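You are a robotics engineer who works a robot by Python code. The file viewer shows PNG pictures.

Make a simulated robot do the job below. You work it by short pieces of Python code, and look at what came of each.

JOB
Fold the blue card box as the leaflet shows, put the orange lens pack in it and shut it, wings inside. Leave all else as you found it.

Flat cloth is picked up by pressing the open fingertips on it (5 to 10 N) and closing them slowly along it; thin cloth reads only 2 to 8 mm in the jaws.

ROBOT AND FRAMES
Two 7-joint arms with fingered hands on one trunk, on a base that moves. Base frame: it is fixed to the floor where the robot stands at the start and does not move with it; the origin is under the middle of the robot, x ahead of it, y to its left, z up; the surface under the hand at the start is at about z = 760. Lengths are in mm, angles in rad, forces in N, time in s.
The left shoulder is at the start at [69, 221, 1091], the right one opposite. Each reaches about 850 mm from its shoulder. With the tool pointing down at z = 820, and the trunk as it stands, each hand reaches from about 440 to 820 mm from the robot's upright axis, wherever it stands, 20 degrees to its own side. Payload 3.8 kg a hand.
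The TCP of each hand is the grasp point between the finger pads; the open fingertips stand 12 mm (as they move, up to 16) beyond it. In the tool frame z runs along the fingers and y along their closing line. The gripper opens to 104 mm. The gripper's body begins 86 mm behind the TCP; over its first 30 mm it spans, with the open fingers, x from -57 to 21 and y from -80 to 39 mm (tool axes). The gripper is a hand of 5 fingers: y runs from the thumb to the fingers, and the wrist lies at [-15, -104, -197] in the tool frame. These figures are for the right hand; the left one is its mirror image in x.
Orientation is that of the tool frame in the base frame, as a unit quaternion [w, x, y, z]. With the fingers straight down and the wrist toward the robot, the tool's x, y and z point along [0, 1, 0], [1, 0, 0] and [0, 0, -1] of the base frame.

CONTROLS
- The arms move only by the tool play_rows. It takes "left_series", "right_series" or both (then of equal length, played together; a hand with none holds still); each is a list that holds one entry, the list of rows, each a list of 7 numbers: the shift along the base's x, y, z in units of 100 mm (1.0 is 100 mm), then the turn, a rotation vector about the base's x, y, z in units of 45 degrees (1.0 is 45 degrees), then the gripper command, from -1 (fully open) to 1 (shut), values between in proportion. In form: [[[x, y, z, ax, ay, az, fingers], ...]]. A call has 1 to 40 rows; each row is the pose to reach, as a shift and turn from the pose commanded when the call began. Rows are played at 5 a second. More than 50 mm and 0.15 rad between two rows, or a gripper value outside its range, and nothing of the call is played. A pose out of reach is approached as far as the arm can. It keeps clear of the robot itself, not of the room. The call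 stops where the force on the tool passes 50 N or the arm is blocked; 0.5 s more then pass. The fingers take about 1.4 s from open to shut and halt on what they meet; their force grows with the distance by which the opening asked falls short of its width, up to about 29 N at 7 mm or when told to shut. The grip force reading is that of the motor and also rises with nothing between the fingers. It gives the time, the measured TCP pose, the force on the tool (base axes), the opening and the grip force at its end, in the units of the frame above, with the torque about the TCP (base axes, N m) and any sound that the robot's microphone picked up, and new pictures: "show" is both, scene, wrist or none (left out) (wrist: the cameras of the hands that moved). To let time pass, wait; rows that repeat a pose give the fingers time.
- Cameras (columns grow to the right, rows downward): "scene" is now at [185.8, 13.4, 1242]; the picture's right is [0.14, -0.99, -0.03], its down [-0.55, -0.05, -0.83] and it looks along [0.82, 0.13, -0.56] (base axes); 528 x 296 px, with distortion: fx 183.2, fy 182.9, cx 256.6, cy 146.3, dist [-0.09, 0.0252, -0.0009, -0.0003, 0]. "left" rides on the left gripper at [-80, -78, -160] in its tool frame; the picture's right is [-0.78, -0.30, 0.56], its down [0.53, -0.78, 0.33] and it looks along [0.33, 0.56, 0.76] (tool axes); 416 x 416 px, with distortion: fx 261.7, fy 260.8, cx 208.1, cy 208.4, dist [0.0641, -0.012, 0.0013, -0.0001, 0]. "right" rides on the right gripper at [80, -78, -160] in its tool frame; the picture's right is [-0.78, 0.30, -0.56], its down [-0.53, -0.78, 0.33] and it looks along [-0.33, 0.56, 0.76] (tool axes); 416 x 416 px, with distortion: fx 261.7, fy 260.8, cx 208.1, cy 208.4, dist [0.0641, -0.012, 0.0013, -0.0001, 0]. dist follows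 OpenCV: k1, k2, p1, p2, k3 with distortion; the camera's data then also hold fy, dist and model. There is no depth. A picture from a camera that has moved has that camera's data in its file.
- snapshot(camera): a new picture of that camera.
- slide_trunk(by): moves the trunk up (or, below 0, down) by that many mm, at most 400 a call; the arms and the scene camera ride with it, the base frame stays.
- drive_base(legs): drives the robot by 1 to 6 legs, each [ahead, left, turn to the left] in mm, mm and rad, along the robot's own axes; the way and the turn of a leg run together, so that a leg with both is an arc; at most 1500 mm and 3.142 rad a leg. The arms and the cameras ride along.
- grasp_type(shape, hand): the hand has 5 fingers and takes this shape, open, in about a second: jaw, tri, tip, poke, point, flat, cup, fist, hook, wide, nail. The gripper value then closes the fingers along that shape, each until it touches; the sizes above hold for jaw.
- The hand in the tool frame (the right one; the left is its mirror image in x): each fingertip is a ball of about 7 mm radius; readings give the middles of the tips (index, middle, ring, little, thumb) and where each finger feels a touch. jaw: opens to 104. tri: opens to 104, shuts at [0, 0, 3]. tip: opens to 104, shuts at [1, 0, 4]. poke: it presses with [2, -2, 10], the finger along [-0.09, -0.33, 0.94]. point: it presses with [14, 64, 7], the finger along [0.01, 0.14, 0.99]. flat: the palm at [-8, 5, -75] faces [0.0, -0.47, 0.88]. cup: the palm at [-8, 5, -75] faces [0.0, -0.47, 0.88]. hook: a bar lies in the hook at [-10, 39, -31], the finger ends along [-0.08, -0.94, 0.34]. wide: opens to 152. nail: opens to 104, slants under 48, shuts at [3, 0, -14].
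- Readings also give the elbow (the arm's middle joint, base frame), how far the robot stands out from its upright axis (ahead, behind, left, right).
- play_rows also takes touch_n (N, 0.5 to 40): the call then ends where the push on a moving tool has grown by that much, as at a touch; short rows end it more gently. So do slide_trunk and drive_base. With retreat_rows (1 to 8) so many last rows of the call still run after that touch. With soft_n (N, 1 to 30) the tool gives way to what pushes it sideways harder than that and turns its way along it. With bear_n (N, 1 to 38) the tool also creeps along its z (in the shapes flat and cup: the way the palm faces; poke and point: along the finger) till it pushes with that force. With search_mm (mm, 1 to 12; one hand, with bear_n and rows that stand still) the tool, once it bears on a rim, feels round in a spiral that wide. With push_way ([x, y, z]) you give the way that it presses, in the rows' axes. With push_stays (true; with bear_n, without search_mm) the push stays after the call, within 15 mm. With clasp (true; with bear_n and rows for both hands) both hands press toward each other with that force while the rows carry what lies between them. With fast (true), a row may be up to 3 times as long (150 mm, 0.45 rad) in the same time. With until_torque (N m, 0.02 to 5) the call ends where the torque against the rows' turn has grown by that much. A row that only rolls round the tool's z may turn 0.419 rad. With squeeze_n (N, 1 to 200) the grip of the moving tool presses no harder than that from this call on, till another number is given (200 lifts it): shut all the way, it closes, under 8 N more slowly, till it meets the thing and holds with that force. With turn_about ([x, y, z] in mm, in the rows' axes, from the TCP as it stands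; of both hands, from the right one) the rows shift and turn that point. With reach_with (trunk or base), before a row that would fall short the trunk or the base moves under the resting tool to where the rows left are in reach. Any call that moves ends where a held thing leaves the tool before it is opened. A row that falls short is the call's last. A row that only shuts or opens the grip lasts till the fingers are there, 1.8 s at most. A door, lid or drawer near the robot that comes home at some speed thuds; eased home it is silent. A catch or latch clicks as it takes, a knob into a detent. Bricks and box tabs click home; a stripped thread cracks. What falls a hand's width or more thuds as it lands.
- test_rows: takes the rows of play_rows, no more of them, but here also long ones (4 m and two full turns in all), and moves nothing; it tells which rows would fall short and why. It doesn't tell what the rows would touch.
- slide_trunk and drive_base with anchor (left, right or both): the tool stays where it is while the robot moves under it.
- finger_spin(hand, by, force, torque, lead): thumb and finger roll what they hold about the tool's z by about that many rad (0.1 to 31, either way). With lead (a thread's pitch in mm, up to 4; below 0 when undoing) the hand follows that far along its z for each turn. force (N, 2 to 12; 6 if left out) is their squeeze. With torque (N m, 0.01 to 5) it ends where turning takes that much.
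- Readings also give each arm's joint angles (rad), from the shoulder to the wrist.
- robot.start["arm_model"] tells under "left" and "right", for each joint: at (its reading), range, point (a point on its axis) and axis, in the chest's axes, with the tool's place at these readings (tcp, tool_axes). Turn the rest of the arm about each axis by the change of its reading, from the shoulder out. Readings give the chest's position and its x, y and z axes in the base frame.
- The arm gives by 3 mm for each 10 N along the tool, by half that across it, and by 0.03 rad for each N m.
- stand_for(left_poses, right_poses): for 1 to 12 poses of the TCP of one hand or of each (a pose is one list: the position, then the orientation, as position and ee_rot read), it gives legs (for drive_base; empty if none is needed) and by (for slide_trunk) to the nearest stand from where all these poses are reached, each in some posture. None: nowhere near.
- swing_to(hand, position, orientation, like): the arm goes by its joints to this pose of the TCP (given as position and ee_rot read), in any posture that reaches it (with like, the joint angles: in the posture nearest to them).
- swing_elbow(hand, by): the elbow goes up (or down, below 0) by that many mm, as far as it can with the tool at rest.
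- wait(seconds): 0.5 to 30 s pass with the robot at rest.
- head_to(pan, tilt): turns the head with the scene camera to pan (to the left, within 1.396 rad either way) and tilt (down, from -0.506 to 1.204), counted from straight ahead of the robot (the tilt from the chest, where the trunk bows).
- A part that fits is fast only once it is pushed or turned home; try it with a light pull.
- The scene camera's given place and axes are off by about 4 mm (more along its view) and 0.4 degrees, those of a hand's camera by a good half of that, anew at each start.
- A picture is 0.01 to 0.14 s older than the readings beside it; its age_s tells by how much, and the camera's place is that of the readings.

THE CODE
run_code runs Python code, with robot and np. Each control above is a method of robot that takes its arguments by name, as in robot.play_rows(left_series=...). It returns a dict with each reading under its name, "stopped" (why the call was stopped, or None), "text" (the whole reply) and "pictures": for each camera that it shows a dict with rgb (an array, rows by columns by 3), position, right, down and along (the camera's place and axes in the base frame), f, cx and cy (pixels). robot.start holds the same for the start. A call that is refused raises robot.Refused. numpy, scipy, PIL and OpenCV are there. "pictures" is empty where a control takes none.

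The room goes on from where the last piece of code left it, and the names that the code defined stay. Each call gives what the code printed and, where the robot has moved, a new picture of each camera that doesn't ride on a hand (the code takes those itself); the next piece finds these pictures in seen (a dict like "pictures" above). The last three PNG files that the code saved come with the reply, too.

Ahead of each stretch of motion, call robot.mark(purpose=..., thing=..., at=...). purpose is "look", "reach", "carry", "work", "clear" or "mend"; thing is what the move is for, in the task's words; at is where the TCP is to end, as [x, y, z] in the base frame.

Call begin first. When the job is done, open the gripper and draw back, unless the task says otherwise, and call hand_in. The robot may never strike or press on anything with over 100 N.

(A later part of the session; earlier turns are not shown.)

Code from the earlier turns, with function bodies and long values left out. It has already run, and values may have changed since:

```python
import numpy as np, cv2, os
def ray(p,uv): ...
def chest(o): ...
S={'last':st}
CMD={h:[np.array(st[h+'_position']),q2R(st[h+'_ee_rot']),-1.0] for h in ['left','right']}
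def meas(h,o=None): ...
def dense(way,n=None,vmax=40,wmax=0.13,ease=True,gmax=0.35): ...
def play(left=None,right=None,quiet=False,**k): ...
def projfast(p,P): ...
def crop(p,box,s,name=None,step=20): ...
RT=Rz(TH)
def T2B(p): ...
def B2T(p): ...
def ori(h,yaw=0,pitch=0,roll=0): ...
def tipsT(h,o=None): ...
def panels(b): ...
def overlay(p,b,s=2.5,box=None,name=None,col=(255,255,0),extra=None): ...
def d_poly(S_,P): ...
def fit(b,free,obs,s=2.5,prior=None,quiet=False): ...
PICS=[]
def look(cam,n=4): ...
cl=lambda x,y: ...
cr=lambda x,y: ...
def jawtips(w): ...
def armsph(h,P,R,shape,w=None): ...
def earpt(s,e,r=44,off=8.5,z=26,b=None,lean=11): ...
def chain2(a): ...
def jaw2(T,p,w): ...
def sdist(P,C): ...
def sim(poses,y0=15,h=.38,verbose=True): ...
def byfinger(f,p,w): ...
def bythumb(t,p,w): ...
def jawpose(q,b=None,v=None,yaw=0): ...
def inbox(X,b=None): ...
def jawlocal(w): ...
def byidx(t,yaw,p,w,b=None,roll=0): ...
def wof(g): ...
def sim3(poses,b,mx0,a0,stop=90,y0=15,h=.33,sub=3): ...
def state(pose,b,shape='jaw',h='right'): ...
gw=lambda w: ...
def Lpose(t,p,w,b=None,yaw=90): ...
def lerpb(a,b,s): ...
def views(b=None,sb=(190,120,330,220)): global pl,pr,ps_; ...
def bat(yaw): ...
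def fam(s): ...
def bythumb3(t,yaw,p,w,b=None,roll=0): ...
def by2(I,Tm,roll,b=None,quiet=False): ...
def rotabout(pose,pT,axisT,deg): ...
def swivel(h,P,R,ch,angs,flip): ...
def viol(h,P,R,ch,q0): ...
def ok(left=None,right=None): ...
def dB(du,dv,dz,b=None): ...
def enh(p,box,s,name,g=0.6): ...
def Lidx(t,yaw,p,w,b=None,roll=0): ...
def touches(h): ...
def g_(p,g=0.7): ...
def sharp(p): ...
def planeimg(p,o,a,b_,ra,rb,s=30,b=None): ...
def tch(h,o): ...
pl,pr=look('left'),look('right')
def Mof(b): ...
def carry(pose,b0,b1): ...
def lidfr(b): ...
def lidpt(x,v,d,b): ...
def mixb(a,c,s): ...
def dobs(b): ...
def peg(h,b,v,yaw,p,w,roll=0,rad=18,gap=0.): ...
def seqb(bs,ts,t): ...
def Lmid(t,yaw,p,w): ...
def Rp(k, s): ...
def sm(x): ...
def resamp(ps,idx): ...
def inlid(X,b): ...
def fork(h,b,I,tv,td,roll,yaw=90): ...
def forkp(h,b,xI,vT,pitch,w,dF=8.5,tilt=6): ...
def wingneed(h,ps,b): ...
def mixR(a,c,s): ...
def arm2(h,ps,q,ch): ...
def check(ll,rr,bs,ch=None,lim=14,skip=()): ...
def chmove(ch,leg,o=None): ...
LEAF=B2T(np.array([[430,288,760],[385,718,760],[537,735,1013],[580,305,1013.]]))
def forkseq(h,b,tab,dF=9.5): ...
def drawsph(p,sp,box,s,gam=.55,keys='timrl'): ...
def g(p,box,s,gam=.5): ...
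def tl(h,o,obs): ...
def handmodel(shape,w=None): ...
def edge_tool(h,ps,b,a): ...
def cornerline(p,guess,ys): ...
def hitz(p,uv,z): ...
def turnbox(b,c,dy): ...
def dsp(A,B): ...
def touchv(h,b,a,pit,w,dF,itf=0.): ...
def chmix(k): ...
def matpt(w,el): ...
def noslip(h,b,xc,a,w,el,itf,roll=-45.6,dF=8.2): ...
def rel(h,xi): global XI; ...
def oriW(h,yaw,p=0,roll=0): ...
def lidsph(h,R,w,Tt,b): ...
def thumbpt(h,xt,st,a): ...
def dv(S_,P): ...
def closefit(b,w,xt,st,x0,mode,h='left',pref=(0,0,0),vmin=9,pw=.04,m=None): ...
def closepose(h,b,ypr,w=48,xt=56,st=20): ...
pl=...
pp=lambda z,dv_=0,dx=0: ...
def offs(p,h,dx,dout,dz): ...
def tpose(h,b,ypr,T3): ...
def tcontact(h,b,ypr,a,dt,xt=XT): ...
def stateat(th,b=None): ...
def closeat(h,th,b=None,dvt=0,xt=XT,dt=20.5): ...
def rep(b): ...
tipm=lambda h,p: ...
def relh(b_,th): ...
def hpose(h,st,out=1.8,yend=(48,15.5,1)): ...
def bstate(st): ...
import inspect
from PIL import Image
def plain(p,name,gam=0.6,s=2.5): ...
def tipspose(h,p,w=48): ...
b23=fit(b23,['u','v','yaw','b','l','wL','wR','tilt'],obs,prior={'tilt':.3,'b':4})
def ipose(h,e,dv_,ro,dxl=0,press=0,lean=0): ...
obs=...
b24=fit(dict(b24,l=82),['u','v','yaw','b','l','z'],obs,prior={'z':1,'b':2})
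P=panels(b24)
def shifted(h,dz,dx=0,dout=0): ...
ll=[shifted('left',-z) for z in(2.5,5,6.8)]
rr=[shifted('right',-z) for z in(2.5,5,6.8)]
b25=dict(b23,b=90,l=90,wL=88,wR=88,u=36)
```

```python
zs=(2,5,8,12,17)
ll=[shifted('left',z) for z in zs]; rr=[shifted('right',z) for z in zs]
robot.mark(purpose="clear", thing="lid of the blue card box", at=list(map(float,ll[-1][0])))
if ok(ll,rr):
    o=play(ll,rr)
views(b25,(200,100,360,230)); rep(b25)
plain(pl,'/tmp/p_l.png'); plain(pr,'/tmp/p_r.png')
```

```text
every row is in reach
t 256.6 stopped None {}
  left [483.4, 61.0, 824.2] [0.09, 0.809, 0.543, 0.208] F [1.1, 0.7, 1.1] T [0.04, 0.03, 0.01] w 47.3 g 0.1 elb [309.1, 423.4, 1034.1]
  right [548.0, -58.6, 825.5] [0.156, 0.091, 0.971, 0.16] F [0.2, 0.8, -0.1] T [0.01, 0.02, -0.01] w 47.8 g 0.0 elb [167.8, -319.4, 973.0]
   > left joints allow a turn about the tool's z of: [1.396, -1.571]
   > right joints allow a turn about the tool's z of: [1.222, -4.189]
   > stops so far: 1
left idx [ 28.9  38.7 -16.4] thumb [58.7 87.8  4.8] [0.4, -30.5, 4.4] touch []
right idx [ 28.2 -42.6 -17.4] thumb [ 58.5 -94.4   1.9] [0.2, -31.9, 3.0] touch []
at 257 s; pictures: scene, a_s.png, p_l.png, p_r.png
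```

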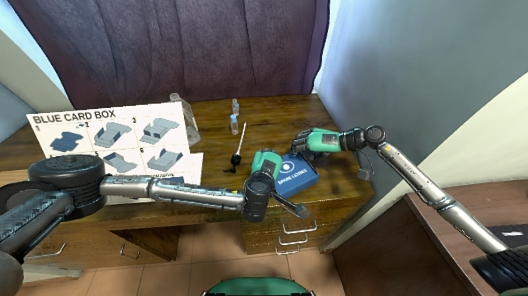

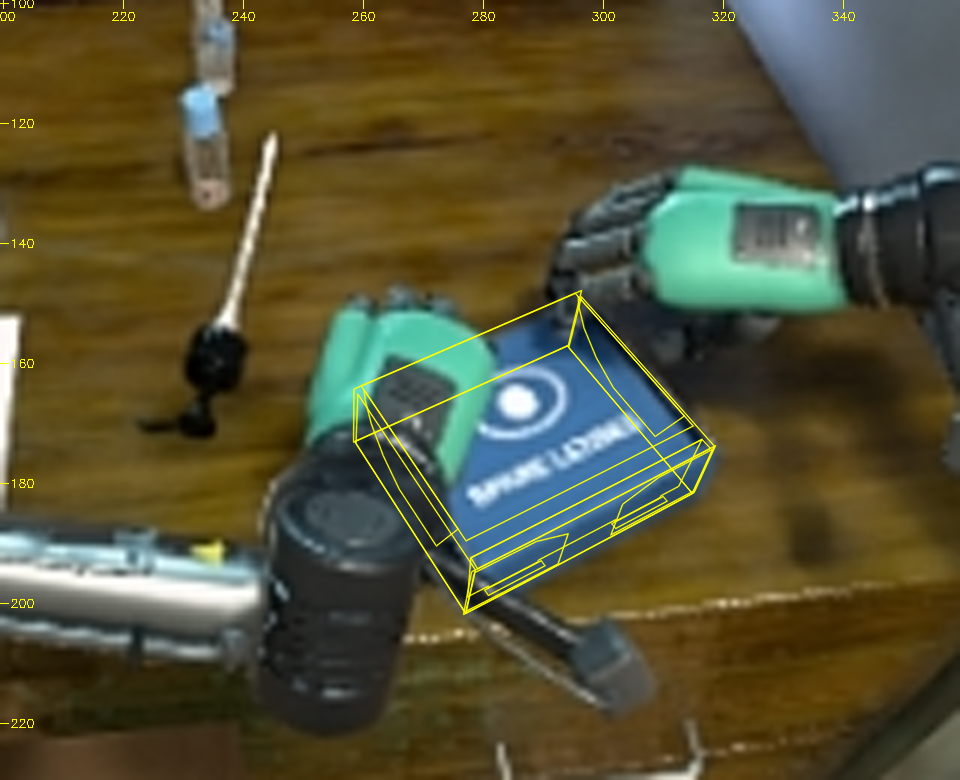

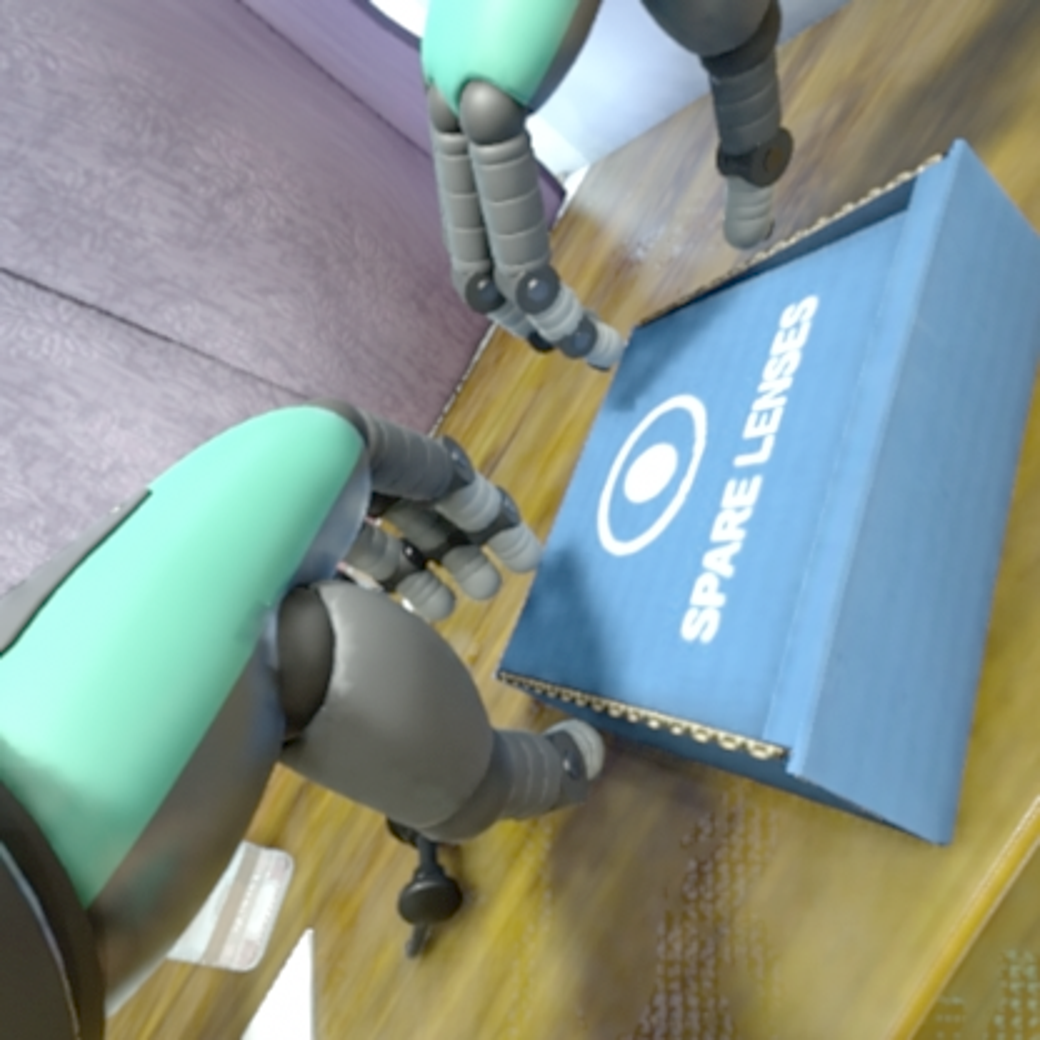

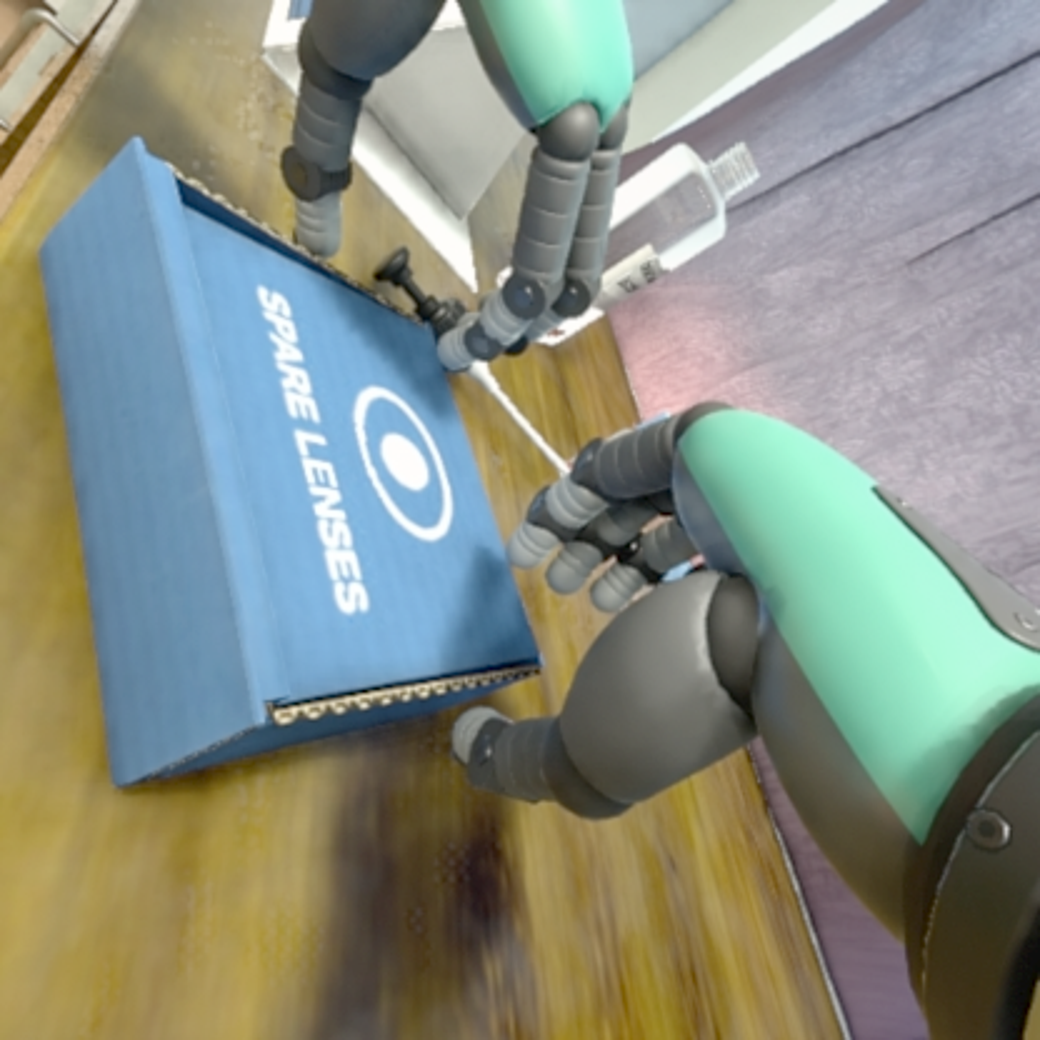

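```python
def dot(p,guess):
    a=p['rgb'].astype(float).min(axis=2); x,y=np.array(guess)/2.5; x0,y0=int(x)-14,int(y)-16
    sub=a[y0:y0+33,x0:x0+29]; m=(sub>(sub.max()+np.median(sub[0]))/2).astype('uint8')
    n,lab=cv2.connectedComponents(m); mm=lab==lab[16,14]; yy,xx=np.nonzero(mm); return np.array([xx.mean()+x0,yy.mean()+y0])
pl0,pr0=pl,pr
d0=(dot(pl,(650,473)),dot(pr,(403,461)))
o=robot.wait(seconds=10); S['last']=o
pl,pr=look('left'),look('right')
d1=(dot(pl,(650,473)),dot(pr,(403,461)))
print(d0,d1)
def tri2(ps,uvs):
    A=np.zeros((3,3)); c=np.zeros(3)
    for p,uv in zip(ps,uvs):
        d=ray(p,uv); d=d/np.linalg.norm(d); M=np.eye(3)-np.outer(d,d); A+=M; c+=M@np.array(p['position'])
    return B2T(np.linalg.solve(A,c))
print('logo centre before',inbox(tri2((pl0,pr0),d0),b25),'after',inbox(tri2((pl,pr),d1),b25))
f=lambda *q:np.array(q)/2.5-.5
for n,a,c in (('text left end',(698,640),(270,288)),('text right end',(806,298),(353,612)),('front top L',(790,770),(137,139)),('front top R',(958,141),(262,722)),('back top L',(498,676),(430,322)),('back top R',(634,330),(540,668))):
    print(n,inbox(tri2((pl,pr),(f(*a),f(*c))),b25))
plain(pl,'/tmp/p_l.png'); plain(pr,'/tmp/p_r.png')
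```

```text
(array([259.83086053, 188.72700297]), array([161.34722222, 184.23958333])) (array([259.8238806 , 188.48358209]), array([160.99656357, 184.09965636]))
logo centre before [75.4  0.4 48.3] after [75.4  0.3 48.3]
text left end [35.4 54.1 46.6]
text right end [ 36.2 -52.8  45.2]
front top L [-2.8 78.4 51.9]
front top R [ -2.1 -77.6  49.9]
back top L [116.9  74.6  52.6]
back top R [122.  -77.1  48.6]
at 267 s; pictures: scene, p_l.png, p_r.png
```

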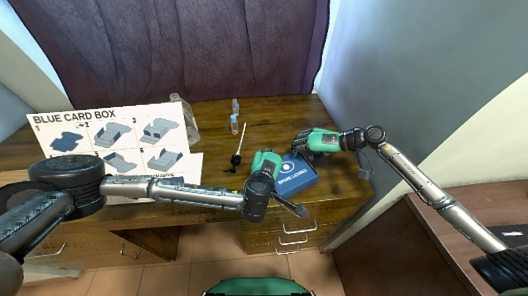

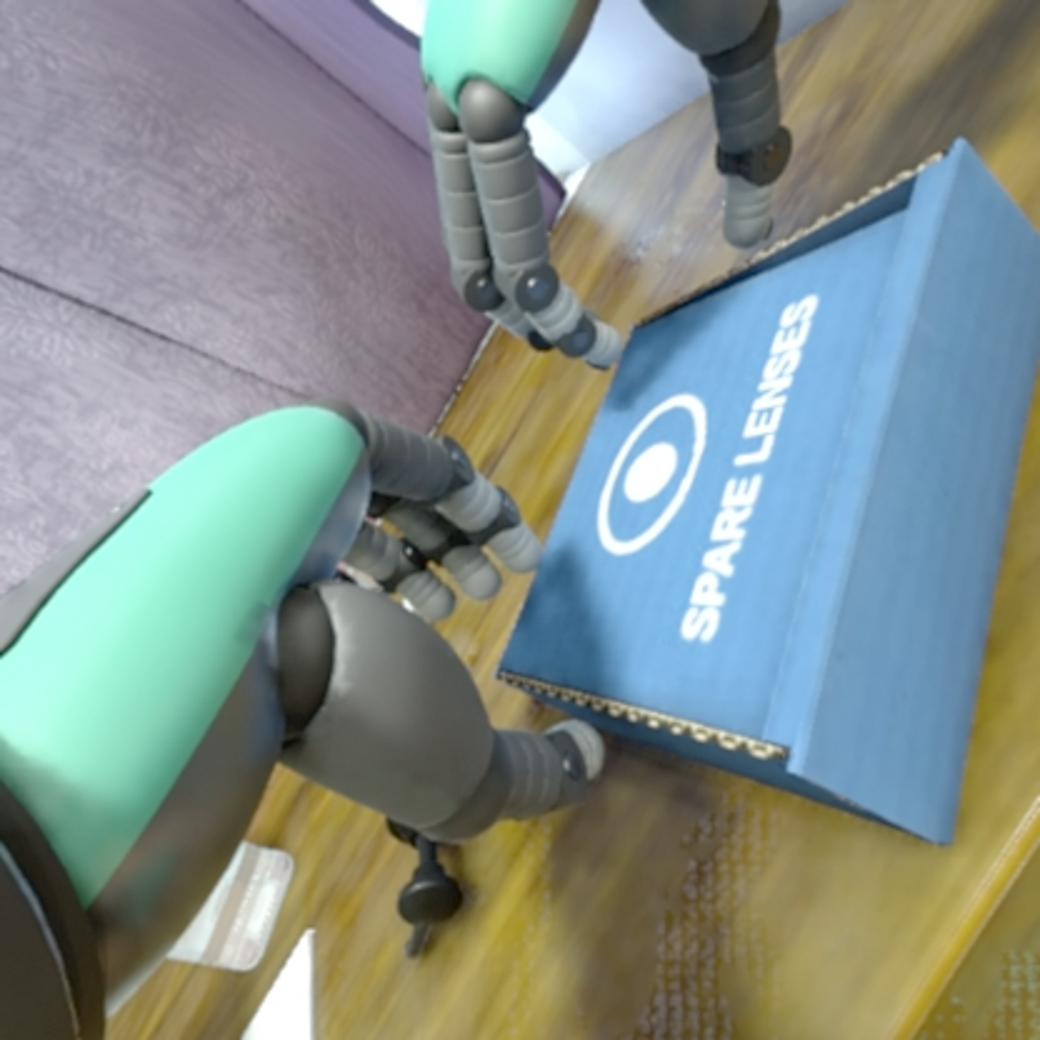

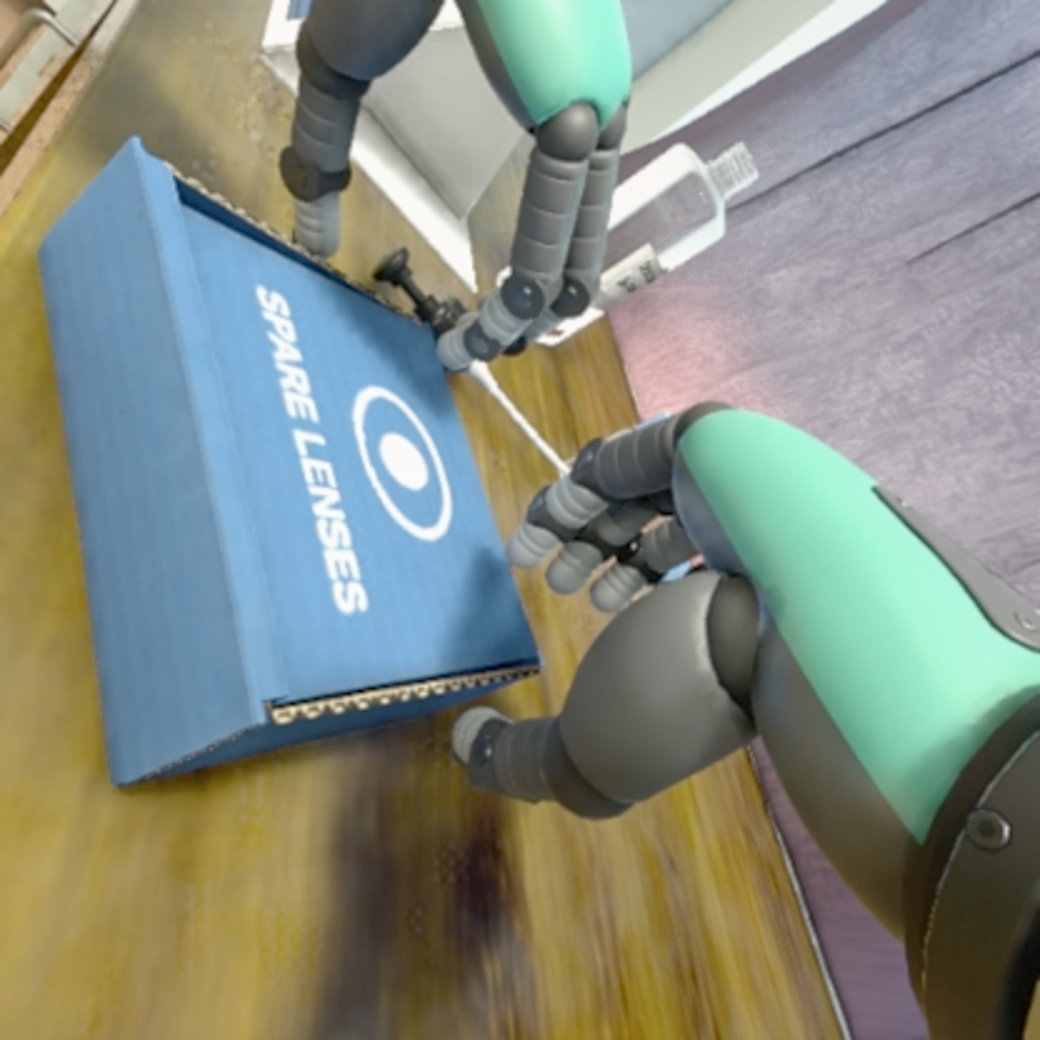

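```python
b26=dict(b25,l=93.5)
def away(h,du,dv_,dz,f,g,ypr):
    return (CMD[h][0]+RT.apply([du,dv_,dz]),mixR(CMD[h][1],ori(h,*ypr),f),g)
g0=CMD['left'][2]
wl=[tuple(CMD['left']),away('left',-5,12,40,.12,g0-.15,(20,25,0)),away('left',-35,55,105,.6,-.7,(20,25,0)),away('left',-75,95,150,1,-1,(20,25,0))]
wr=[tuple(CMD['right']),away('right',-5,-3,40,.12,g0-.15,(35,25,0)),away('right',-35,-5,105,.6,-.7,(35,25,0)),away('right',-85,-5,150,1,-1,(35,25,0))]
ll=dense(wl,n=9); rr=dense(wr,n=9)
qs=check(ll,rr,b26,lim=30)
print(np.round(LEAF).tolist())
qs={h:np.array(S['last'][h+'_joint angles']) for h in('left','right')}
for p in ll:
    sp,qs['left'],_=arm2('left',p,qs['left'],chest(S['last'])); print(round(min(d_poly(s_,np.array(LEAF)) for s_ in sp.values())),end=' ')
ok(ll,rr)
```

```text
0  | l [84. 55. 74.] st11 0.01 e0 t-sL:11.7 t-l:14.2 t-wL:14.2 | r [135. -75.  77.] st12 0.02 e0 fore-wall:26.5 wrist-wall:27.4 
1  | l [81. 62. 95.] st22 0.02 e0  | r [132. -76. 102.] st25 0.05 e0 fore-wall:25.3 wrist-wall:25.7 
2  | l [ 74.  73. 117.] st26 0.03 e0  | r [123. -77. 123.] st22 0.09 e0 wrist-wall:25.9 fore-wall:28.3 
3  | l [ 64.  87. 138.] st26 0.04 e0  | r [114. -78. 142.] st21 0.10 e0 wrist-wall:27.2 
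4  | l [ 55. 100. 158.] st26 0.04 e0  | r [105. -78. 162.] st21 0.10 e0 wrist-wall:29.5 
5  | l [ 43. 115. 177.] st26 0.04 e0  | r [ 92. -79. 179.] st22 0.10 e0  
6  | l [ 28. 129. 193.] st26 0.04 e11  | r [ 74. -79. 196.] st24 0.10 e0  
7  | l [ 16. 142. 207.] st22 0.03 e27  | r [ 58. -79. 209.] st20 0.08 e0  
8  | l [ 10. 147. 214.] st11 0.02 e33  | r [ 51. -79. 216.] st10 0.04 e0  
[[56.0, 284.0, 0.0], [57.0, 716.0, 0.0], [210.0, 717.0, 253.0], [207.0, 285.0, 253.0]]
177 181 184 173 165 158 154 154 154 left hand would fall short: row 7, 8, 9 (row 7: joint 4 at its end (1 is at the shoulder); short by 14.0 mm and 0.017 rad; the last pose is in reach with the trunk moved by 100.0 mm; with reach_with the robot looks for a place from which the rows are in reach)
at 267 s; pictures: scene
```

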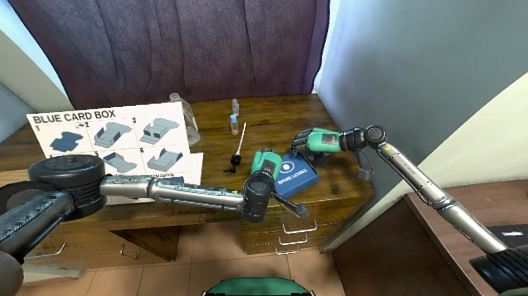

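```python
wl=[tuple(CMD['left']),away('left',-2,12,40,.12,g0-.15,(20,20,0)),away('left',-5,60,100,.6,-.7,(20,20,0)),away('left',-8,110,135,1,-1,(20,20,0))]
wr=[tuple(CMD['right']),away('right',-5,0,40,.12,g0-.15,(35,25,0)),away('right',-35,5,105,.6,-.7,(35,25,0)),away('right',-85,5,150,1,-1,(35,25,0))]
ll=dense(wl,n=9); rr=dense(wr,n=9)
check(ll,rr,b26,lim=28)
if ok(ll,rr):
    robot.mark(purpose="clear", thing="shut blue card box", at=list(map(float,ll[-1][0])))
    o=play(ll,rr)
    pl,pr,ps_=look('left'),look('right'),look('scene')
    plain(pl,'/tmp/p_l.png',.8); plain(pr,'/tmp/p_r.png',.8); crop(ps_,(150,70,390,230),4.3,'/tmp/p_s.png')
```

```text
0  | l [85. 55. 73.] st10 0.01 e0 t-sL:10.9 t-l:13.4 t-wL:13.4 | r [135. -74.  78.] st12 0.02 e0 fore-wall:27.2 
1  | l [84. 61. 92.] st20 0.02 e0  | r [132. -74. 103.] st25 0.05 e0 fore-wall:27.4 
2  | l [ 83.  72. 113.] st24 0.03 e0  | r [123. -72. 123.] st22 0.09 e0  
3  | l [ 82.  87. 132.] st24 0.04 e0  | r [114. -71. 142.] st21 0.10 e0  
4  | l [ 81. 102. 151.] st24 0.04 e0  | r [105. -69. 162.] st21 0.10 e0  
5  | l [ 80. 118. 168.] st24 0.04 e0  | r [ 92. -69. 179.] st22 0.10 e0  
6  | l [ 78. 138. 182.] st24 0.04 e0  | r [ 74. -69. 196.] st24 0.10 e0  
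7  | l [ 77. 155. 193.] st20 0.04 e0  | r [ 58. -69. 209.] st20 0.08 e0  
8  | l [ 77. 162. 199.] st10 0.02 e0  | r [ 51. -69. 216.] st10 0.04 e0  
every row is in reach
t 268.9 stopped None {}
  left [464.0, 170.1, 958.8] [0.137, 0.777, 0.606, 0.107] F [0.3, -0.5, 1.0] T [-0.03, 0.01, 0.0] w 98.0 g 0.1 elb [242.6, 551.5, 1111.9]
  right [461.8, -62.6, 976.8] [0.09, 0.403, 0.889, 0.197] F [0.0, 0.2, 0.5] T [0.0, 0.01, -0.01] w 98.4 g 0.1 elb [80.9, -331.7, 961.9]
   > left joints allow a turn about the tool's z of: [4.363, -1.571]
   > right joints allow a turn about the tool's z of: [0.0, -4.887]
   > stops so far: 1
at 269 s; pictures: scene, p_l.png, p_r.png, p_s.png
```

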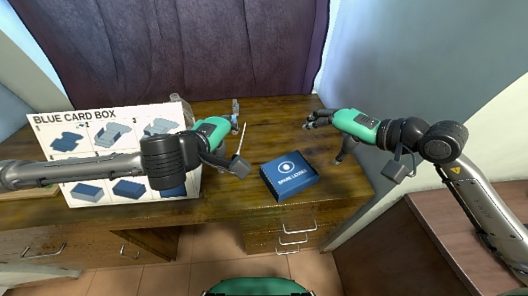

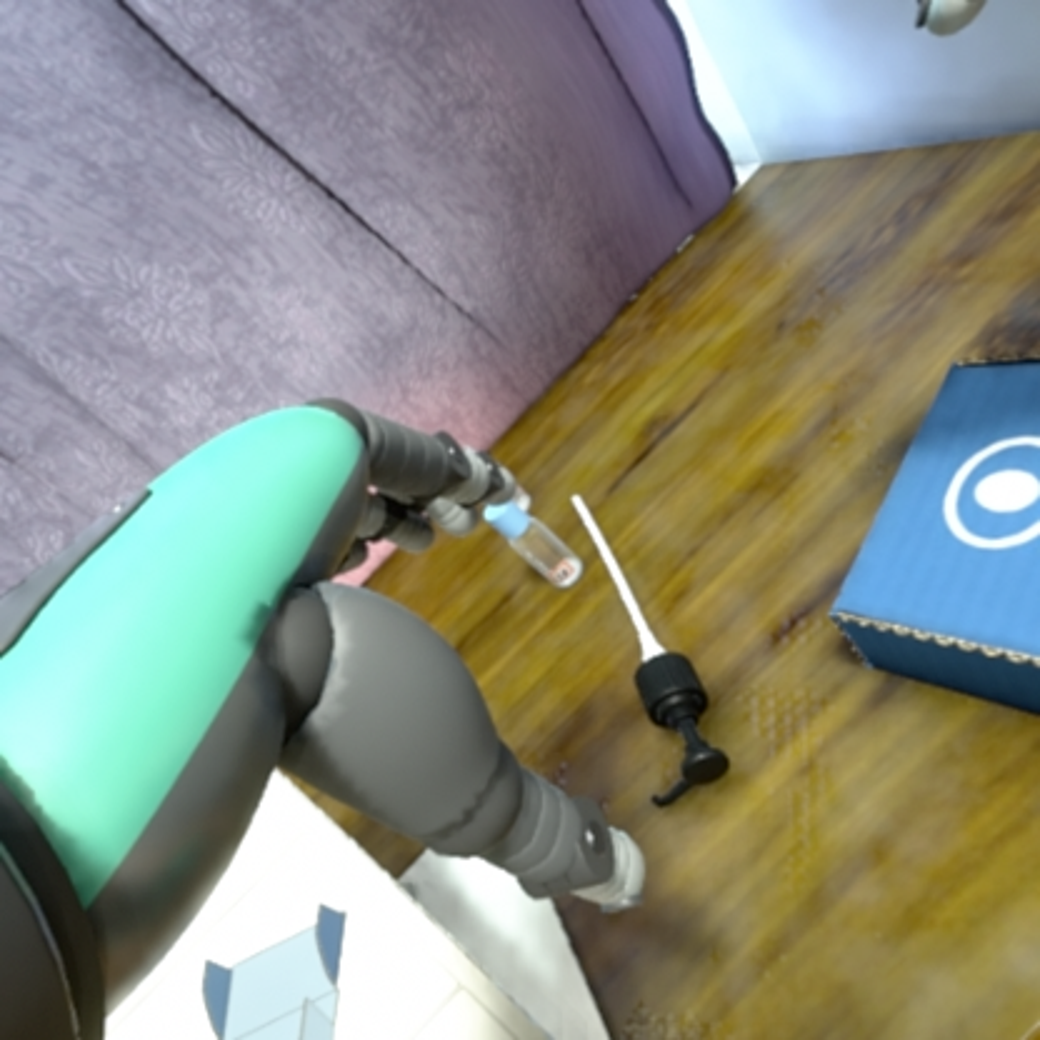

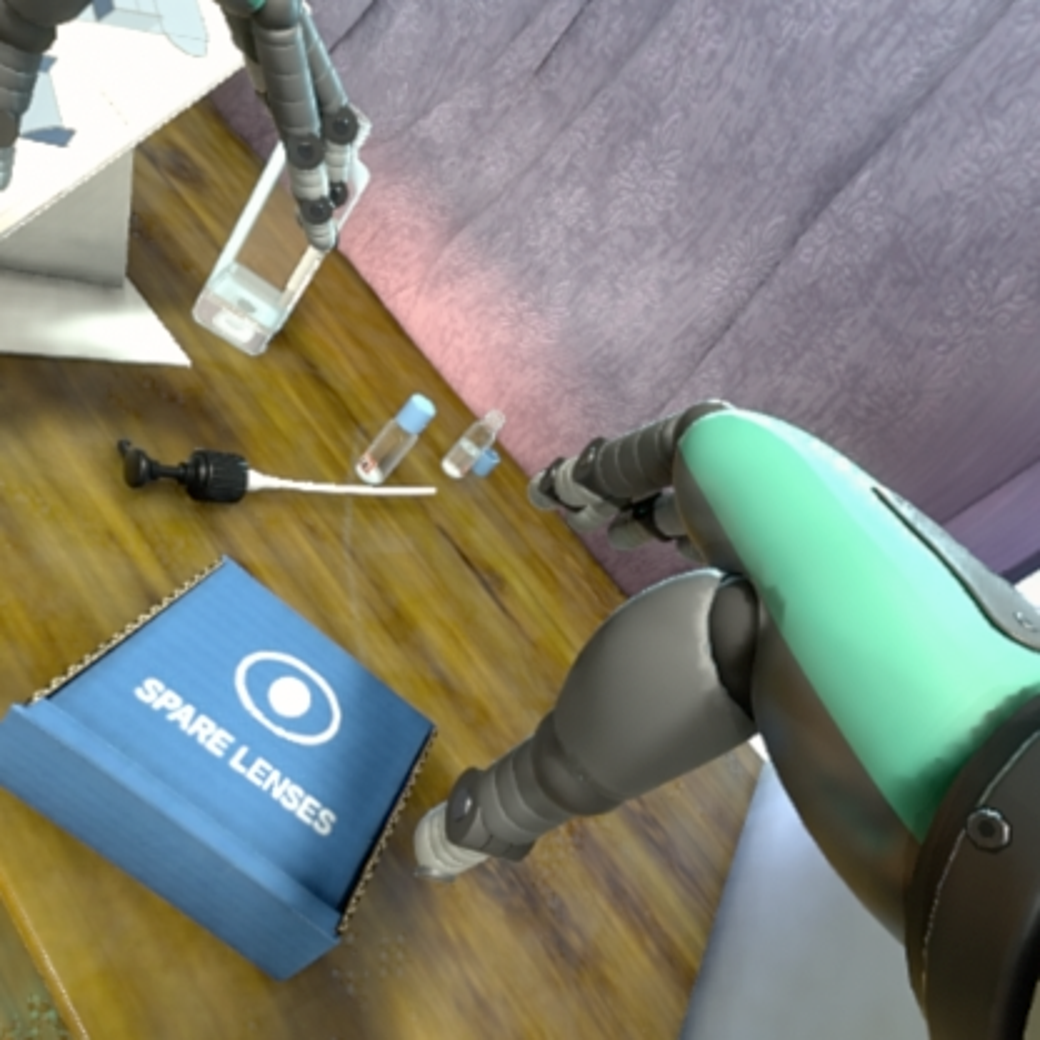

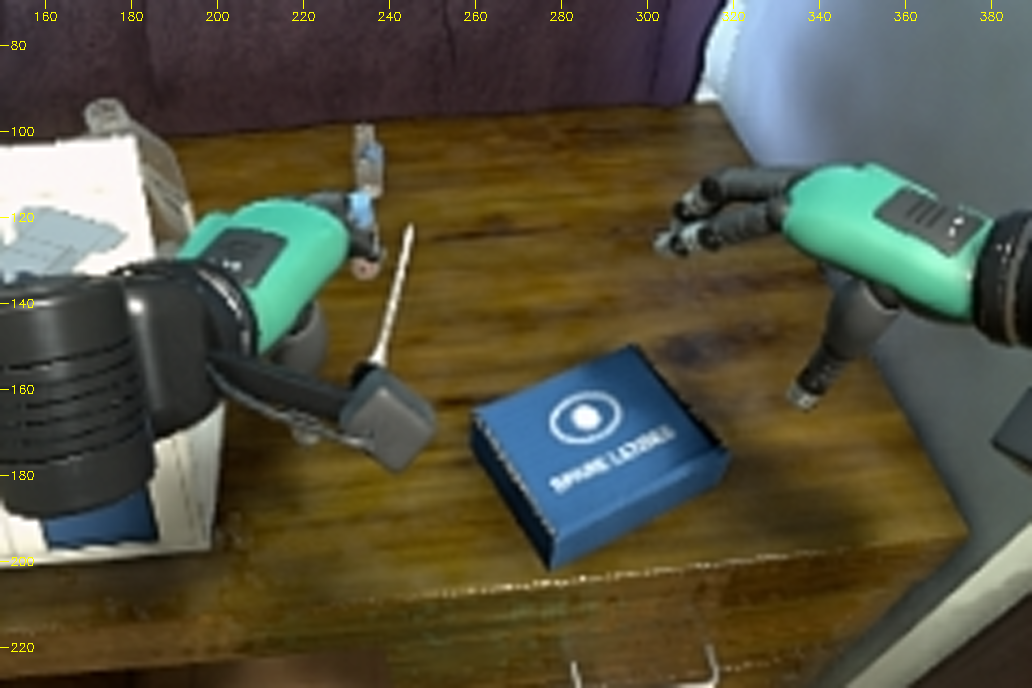

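```python
p0=robot.start['pictures']['scene']
crop(p0,(0,0,528,296),2.4,'/tmp/s0.png',step=40); ps_=look('scene'); crop(ps_,(0,0,528,296),2.4,'/tmp/s1.png',step=40)
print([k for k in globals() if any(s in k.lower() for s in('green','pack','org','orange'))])
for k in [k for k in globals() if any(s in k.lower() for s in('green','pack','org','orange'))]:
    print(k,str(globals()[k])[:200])
```

```text
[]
at 269 s; pictures: s0.png, s1.png
```

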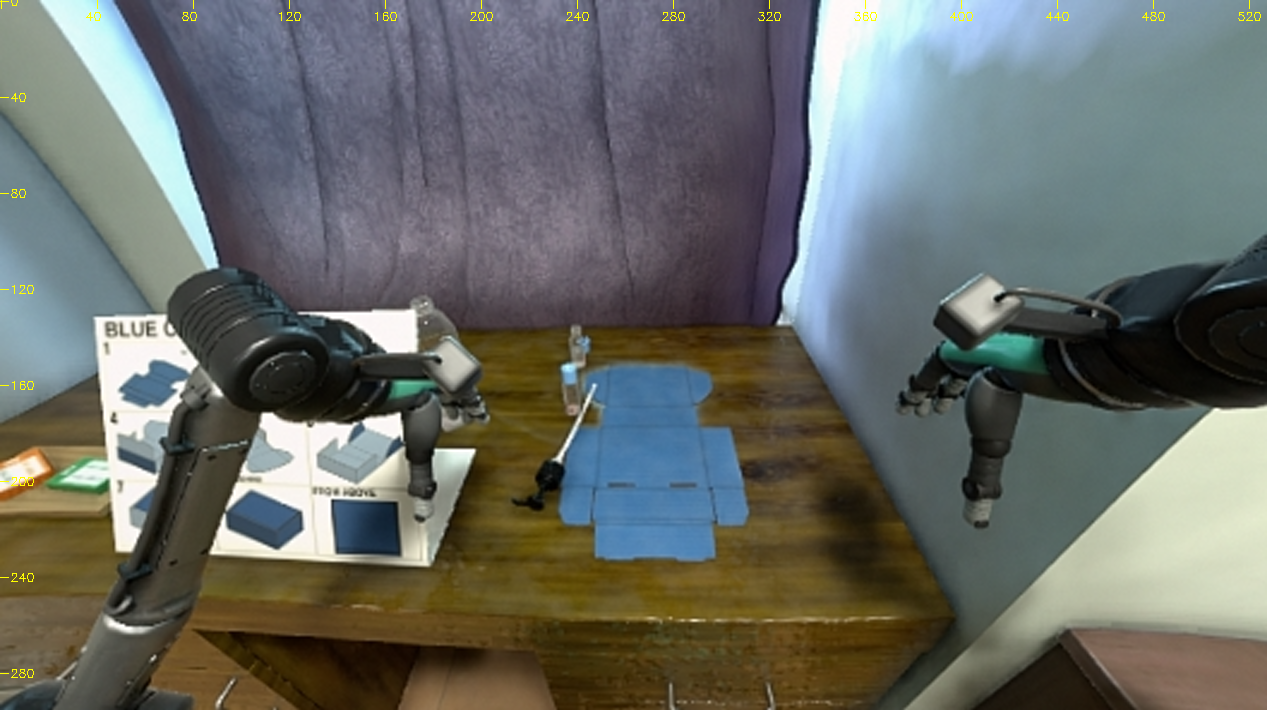

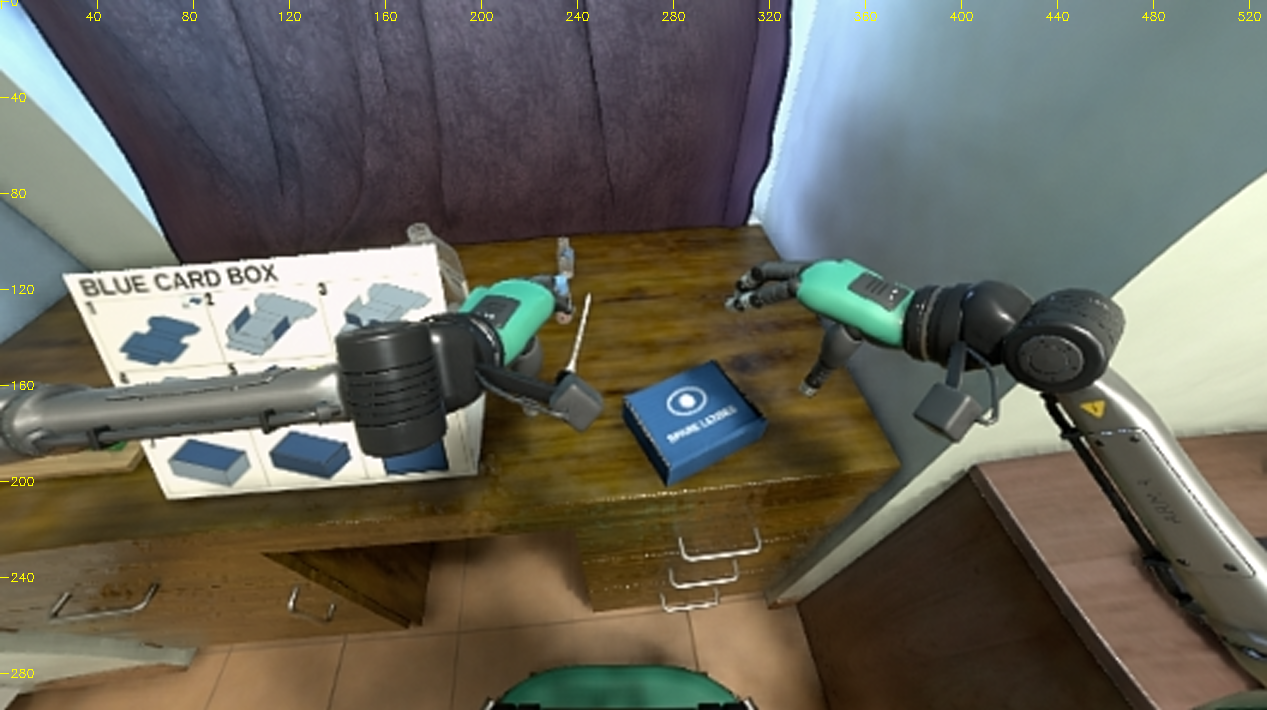

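```python
f=lambda q,s=2.5:np.array(q)/s-.5
for n,a,c,s0 in (('pump collar',(671,688),(217,476),(550,474)),('pump head',(707,765),(134,467),(536,502)),('straw tip',(577,498),(435,491),(595,385)),('bottle cap',(503,515),(420,408),(569,370))):
    X=tri2((pl,pr),(f(a),f(c))); d=ray(p0,f(s0,2.4)); o_=np.array(p0['position']); Xb=T2B(X); t=(Xb[2]-o_[2])/d[2]
    print(n,'now',X.round(0),'start',B2T(o_+t*d).round(0))
for n,a,c in (('leaflet foot right',(428,566),(476,475)),('leaflet foot left',(116,552),(167,498))):
    r=[]
    for p,q in((p0,a),(ps_,c)):
        d=ray(p,f(q,2.4)); o_=np.array(p['position']); r.append(B2T(o_+(760-o_[2])/d[2]*d).round(0))
    print(n,r)
print('box corners',panels(b26)['base'].round(0).tolist())
```

```text
pump collar now [181. 156.  17.] start [181. 155.  17.]
pump head now [132. 168.  17.] start [134. 166.  17.]
straw tip now [371. 107.  27.] start [365. 106.  27.]
bottle cap now [342. 156.  83.] start [331. 141.  83.]
leaflet foot right [array([ 51., 283.,   0.]), array([ 51., 285.,   0.])]
leaflet foot left [array([ 49., 701.,   0.]), array([ 53., 709.,   0.])]
box corners [[64.0, -108.0, 2.0], [178.0, -63.0, 2.0], [122.0, 78.0, 2.0], [8.0, 33.0, 2.0]]
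at 269 s; pictures: none, as the robot has not moved
```

```python
def onz(p,q,s,z=0):
    d=ray(p,f(q,s)); o_=np.array(p['position']); return B2T(o_+(760+z-o_[2])/d[2]*d).round(0)
print('bottle foot start',onz(p0,(572,410),2.4,3),'now scene',onz(ps_,(564,317),2.4,3),'now hands',onz(pl,(566,571),2.5,3),onz(pr,(371,470),2.5,3))
print('far bottle start',onz(p0,(577,362),2.4,3),'now',onz(ps_,(566,273),2.4,3))
print('cap, same scene camera: start',onz(p0,(569,370),2.4,83),'now',onz(ps_,(561,281),2.4,83))
```

```text
bottle foot start [329. 143.   3.] now scene [344. 156.   3.] now hands [345. 155.   3.] [345. 157.   3.]
far bottle start [467. 150.   3.] now [471. 149.   3.]
cap, same scene camera: start [331. 141.  83.] now [345. 154.  83.]
at 269 s; pictures: none, as the robot has not moved
```

```python
print(type(PICS),len(PICS)); e=PICS[0] if isinstance(PICS,list) else list(PICS.items())[0]
print(type(e), [ (k if not isinstance(k,dict) else list(k.keys())) for k in (e if isinstance(e,(tuple,list)) else e.keys())])
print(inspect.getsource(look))
def tile(p,label,sz=200):
    c=projfast(p,T2B(np.array([[337.,150,40]])))[0]
    if (c<5).any() or c[0]>p['rgb'].shape[1]-5 or c[1]>p['rgb'].shape[0]-5: return None
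    r=np.linalg.norm(T2B(np.array([337.,150,40]))-p['position']); hw=90*p['f']/r; s=sz/(2*hw)
    M=np.array([[s,0,sz/2-s*c[0]],[0,s,sz/2-s*c[1]]]); im=cv2.warpAffine(p['rgb'],M,(sz,sz),flags=cv2.INTER_CUBIC)
    for X,col in (((329,143),(255,0,0)),((345,156),(0,255,0))):
        q=projfast(p,T2B(np.array([[*X,3.],[*X,83.]])))@M[:,:2].T+M[:,2]; cv2.line(im,tuple(q[0].astype(int)),tuple(q[1].astype(int)),col,1)
    cv2.putText(im,label,(3,14),0,.45,(255,255,0),1); return im
Image.fromarray(np.hstack([tile(p0,'start',400),tile(ps_,'now',400),tile(pr,'now R',400)])).save('/tmp/t.png')
```

```text
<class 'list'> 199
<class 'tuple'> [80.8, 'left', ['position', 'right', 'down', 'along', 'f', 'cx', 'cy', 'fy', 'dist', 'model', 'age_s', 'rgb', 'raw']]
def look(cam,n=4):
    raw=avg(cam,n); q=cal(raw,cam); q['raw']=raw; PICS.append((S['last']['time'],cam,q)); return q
at 269 s; pictures: t.png
```

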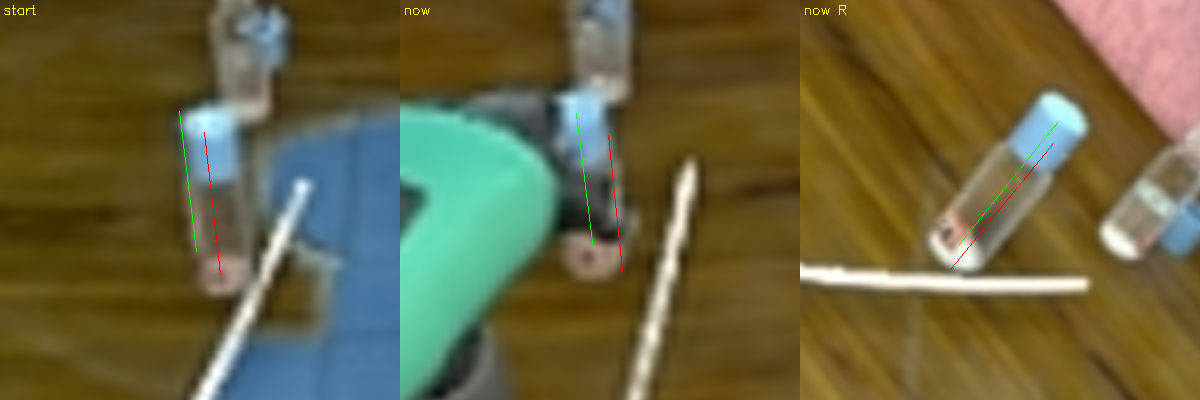

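```python
T_=[tile(p0,'0')]
for t,cam,q in PICS:
    if cam=='scene':
        im=tile(q,f'{t:.0f}')
        if im is not None: T_.append(im)
print(len(T_),[ (t,c) for t,c,q in PICS[:6]])
T_=T_[:48]; T_+= [np.zeros_like(T_[0])]*(-len(T_)%8)
Image.fromarray(np.vstack([np.hstack(T_[i:i+8]) for i in range(0,len(T_),8)])).save('/tmp/t.png')
```

```text
61 [(80.8, 'left'), (80.8, 'right'), (80.8, 'scene'), (80.8, 'left'), (80.8, 'right'), (83.7, 'left')]
at 269 s; pictures: t.png
```

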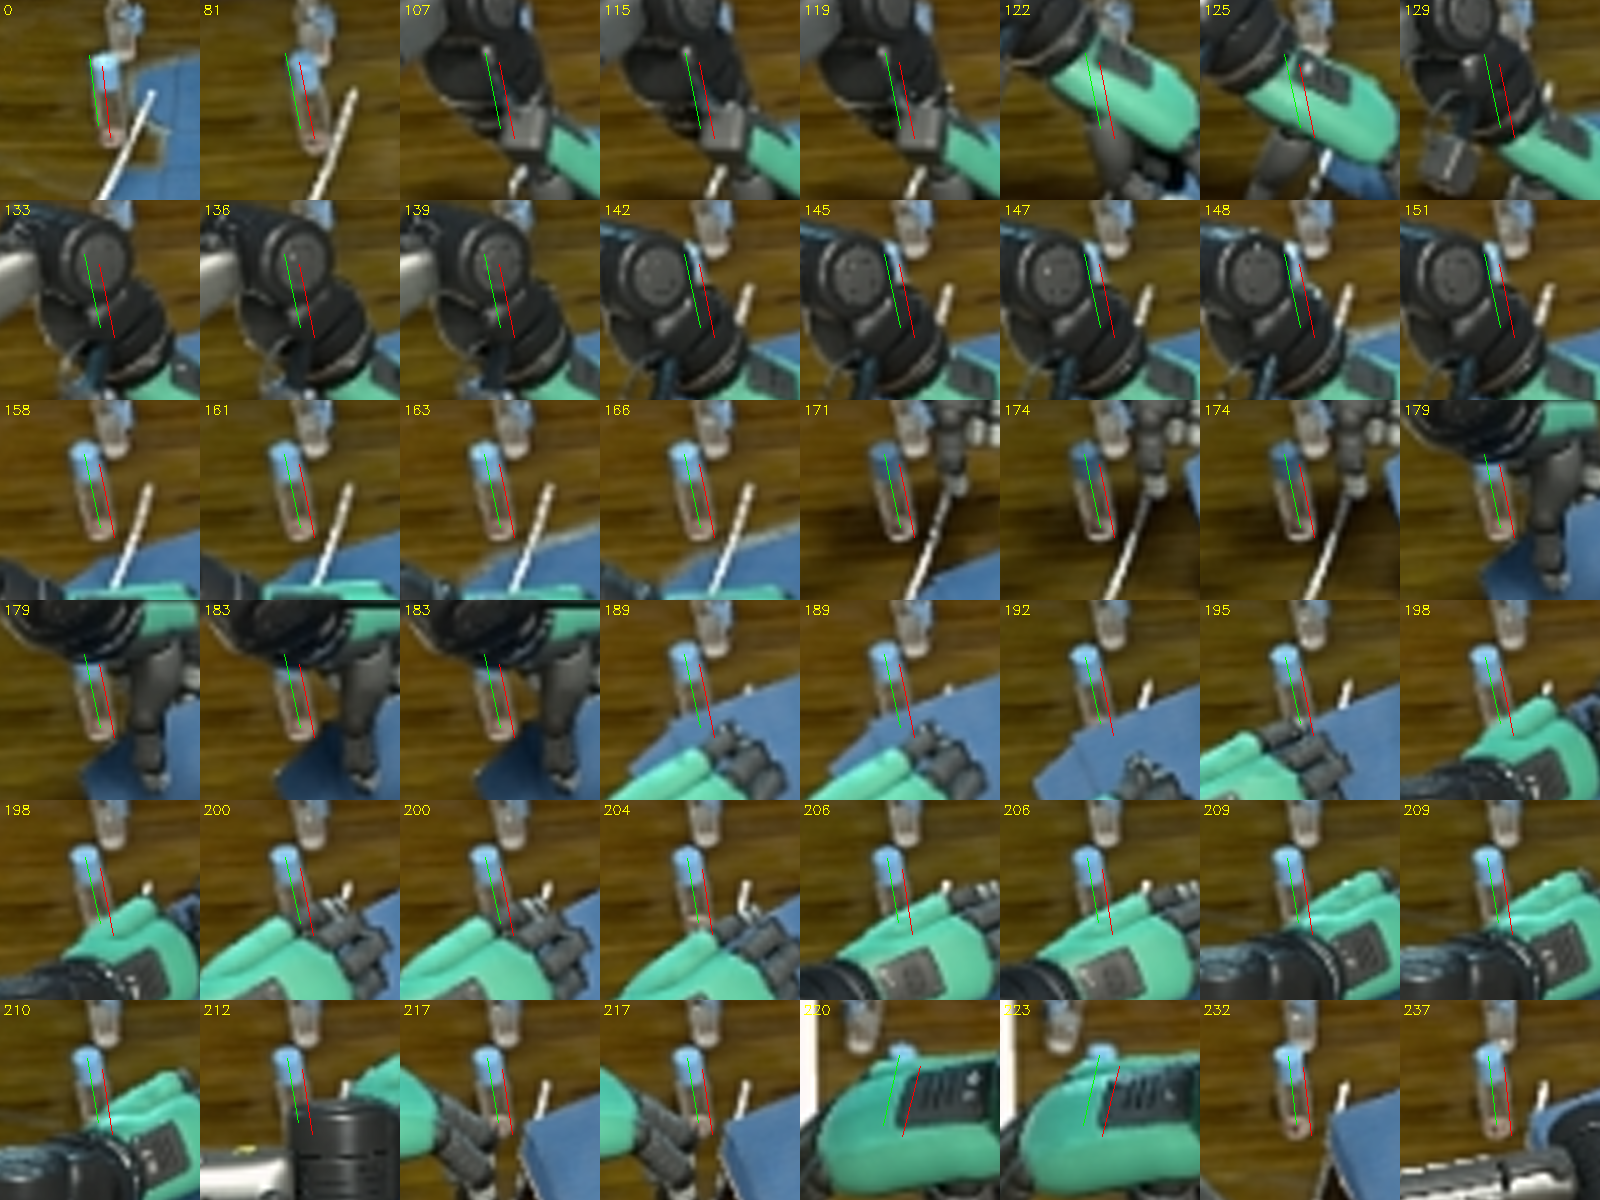

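Request:
hand_in()

```text
Handed in.
```

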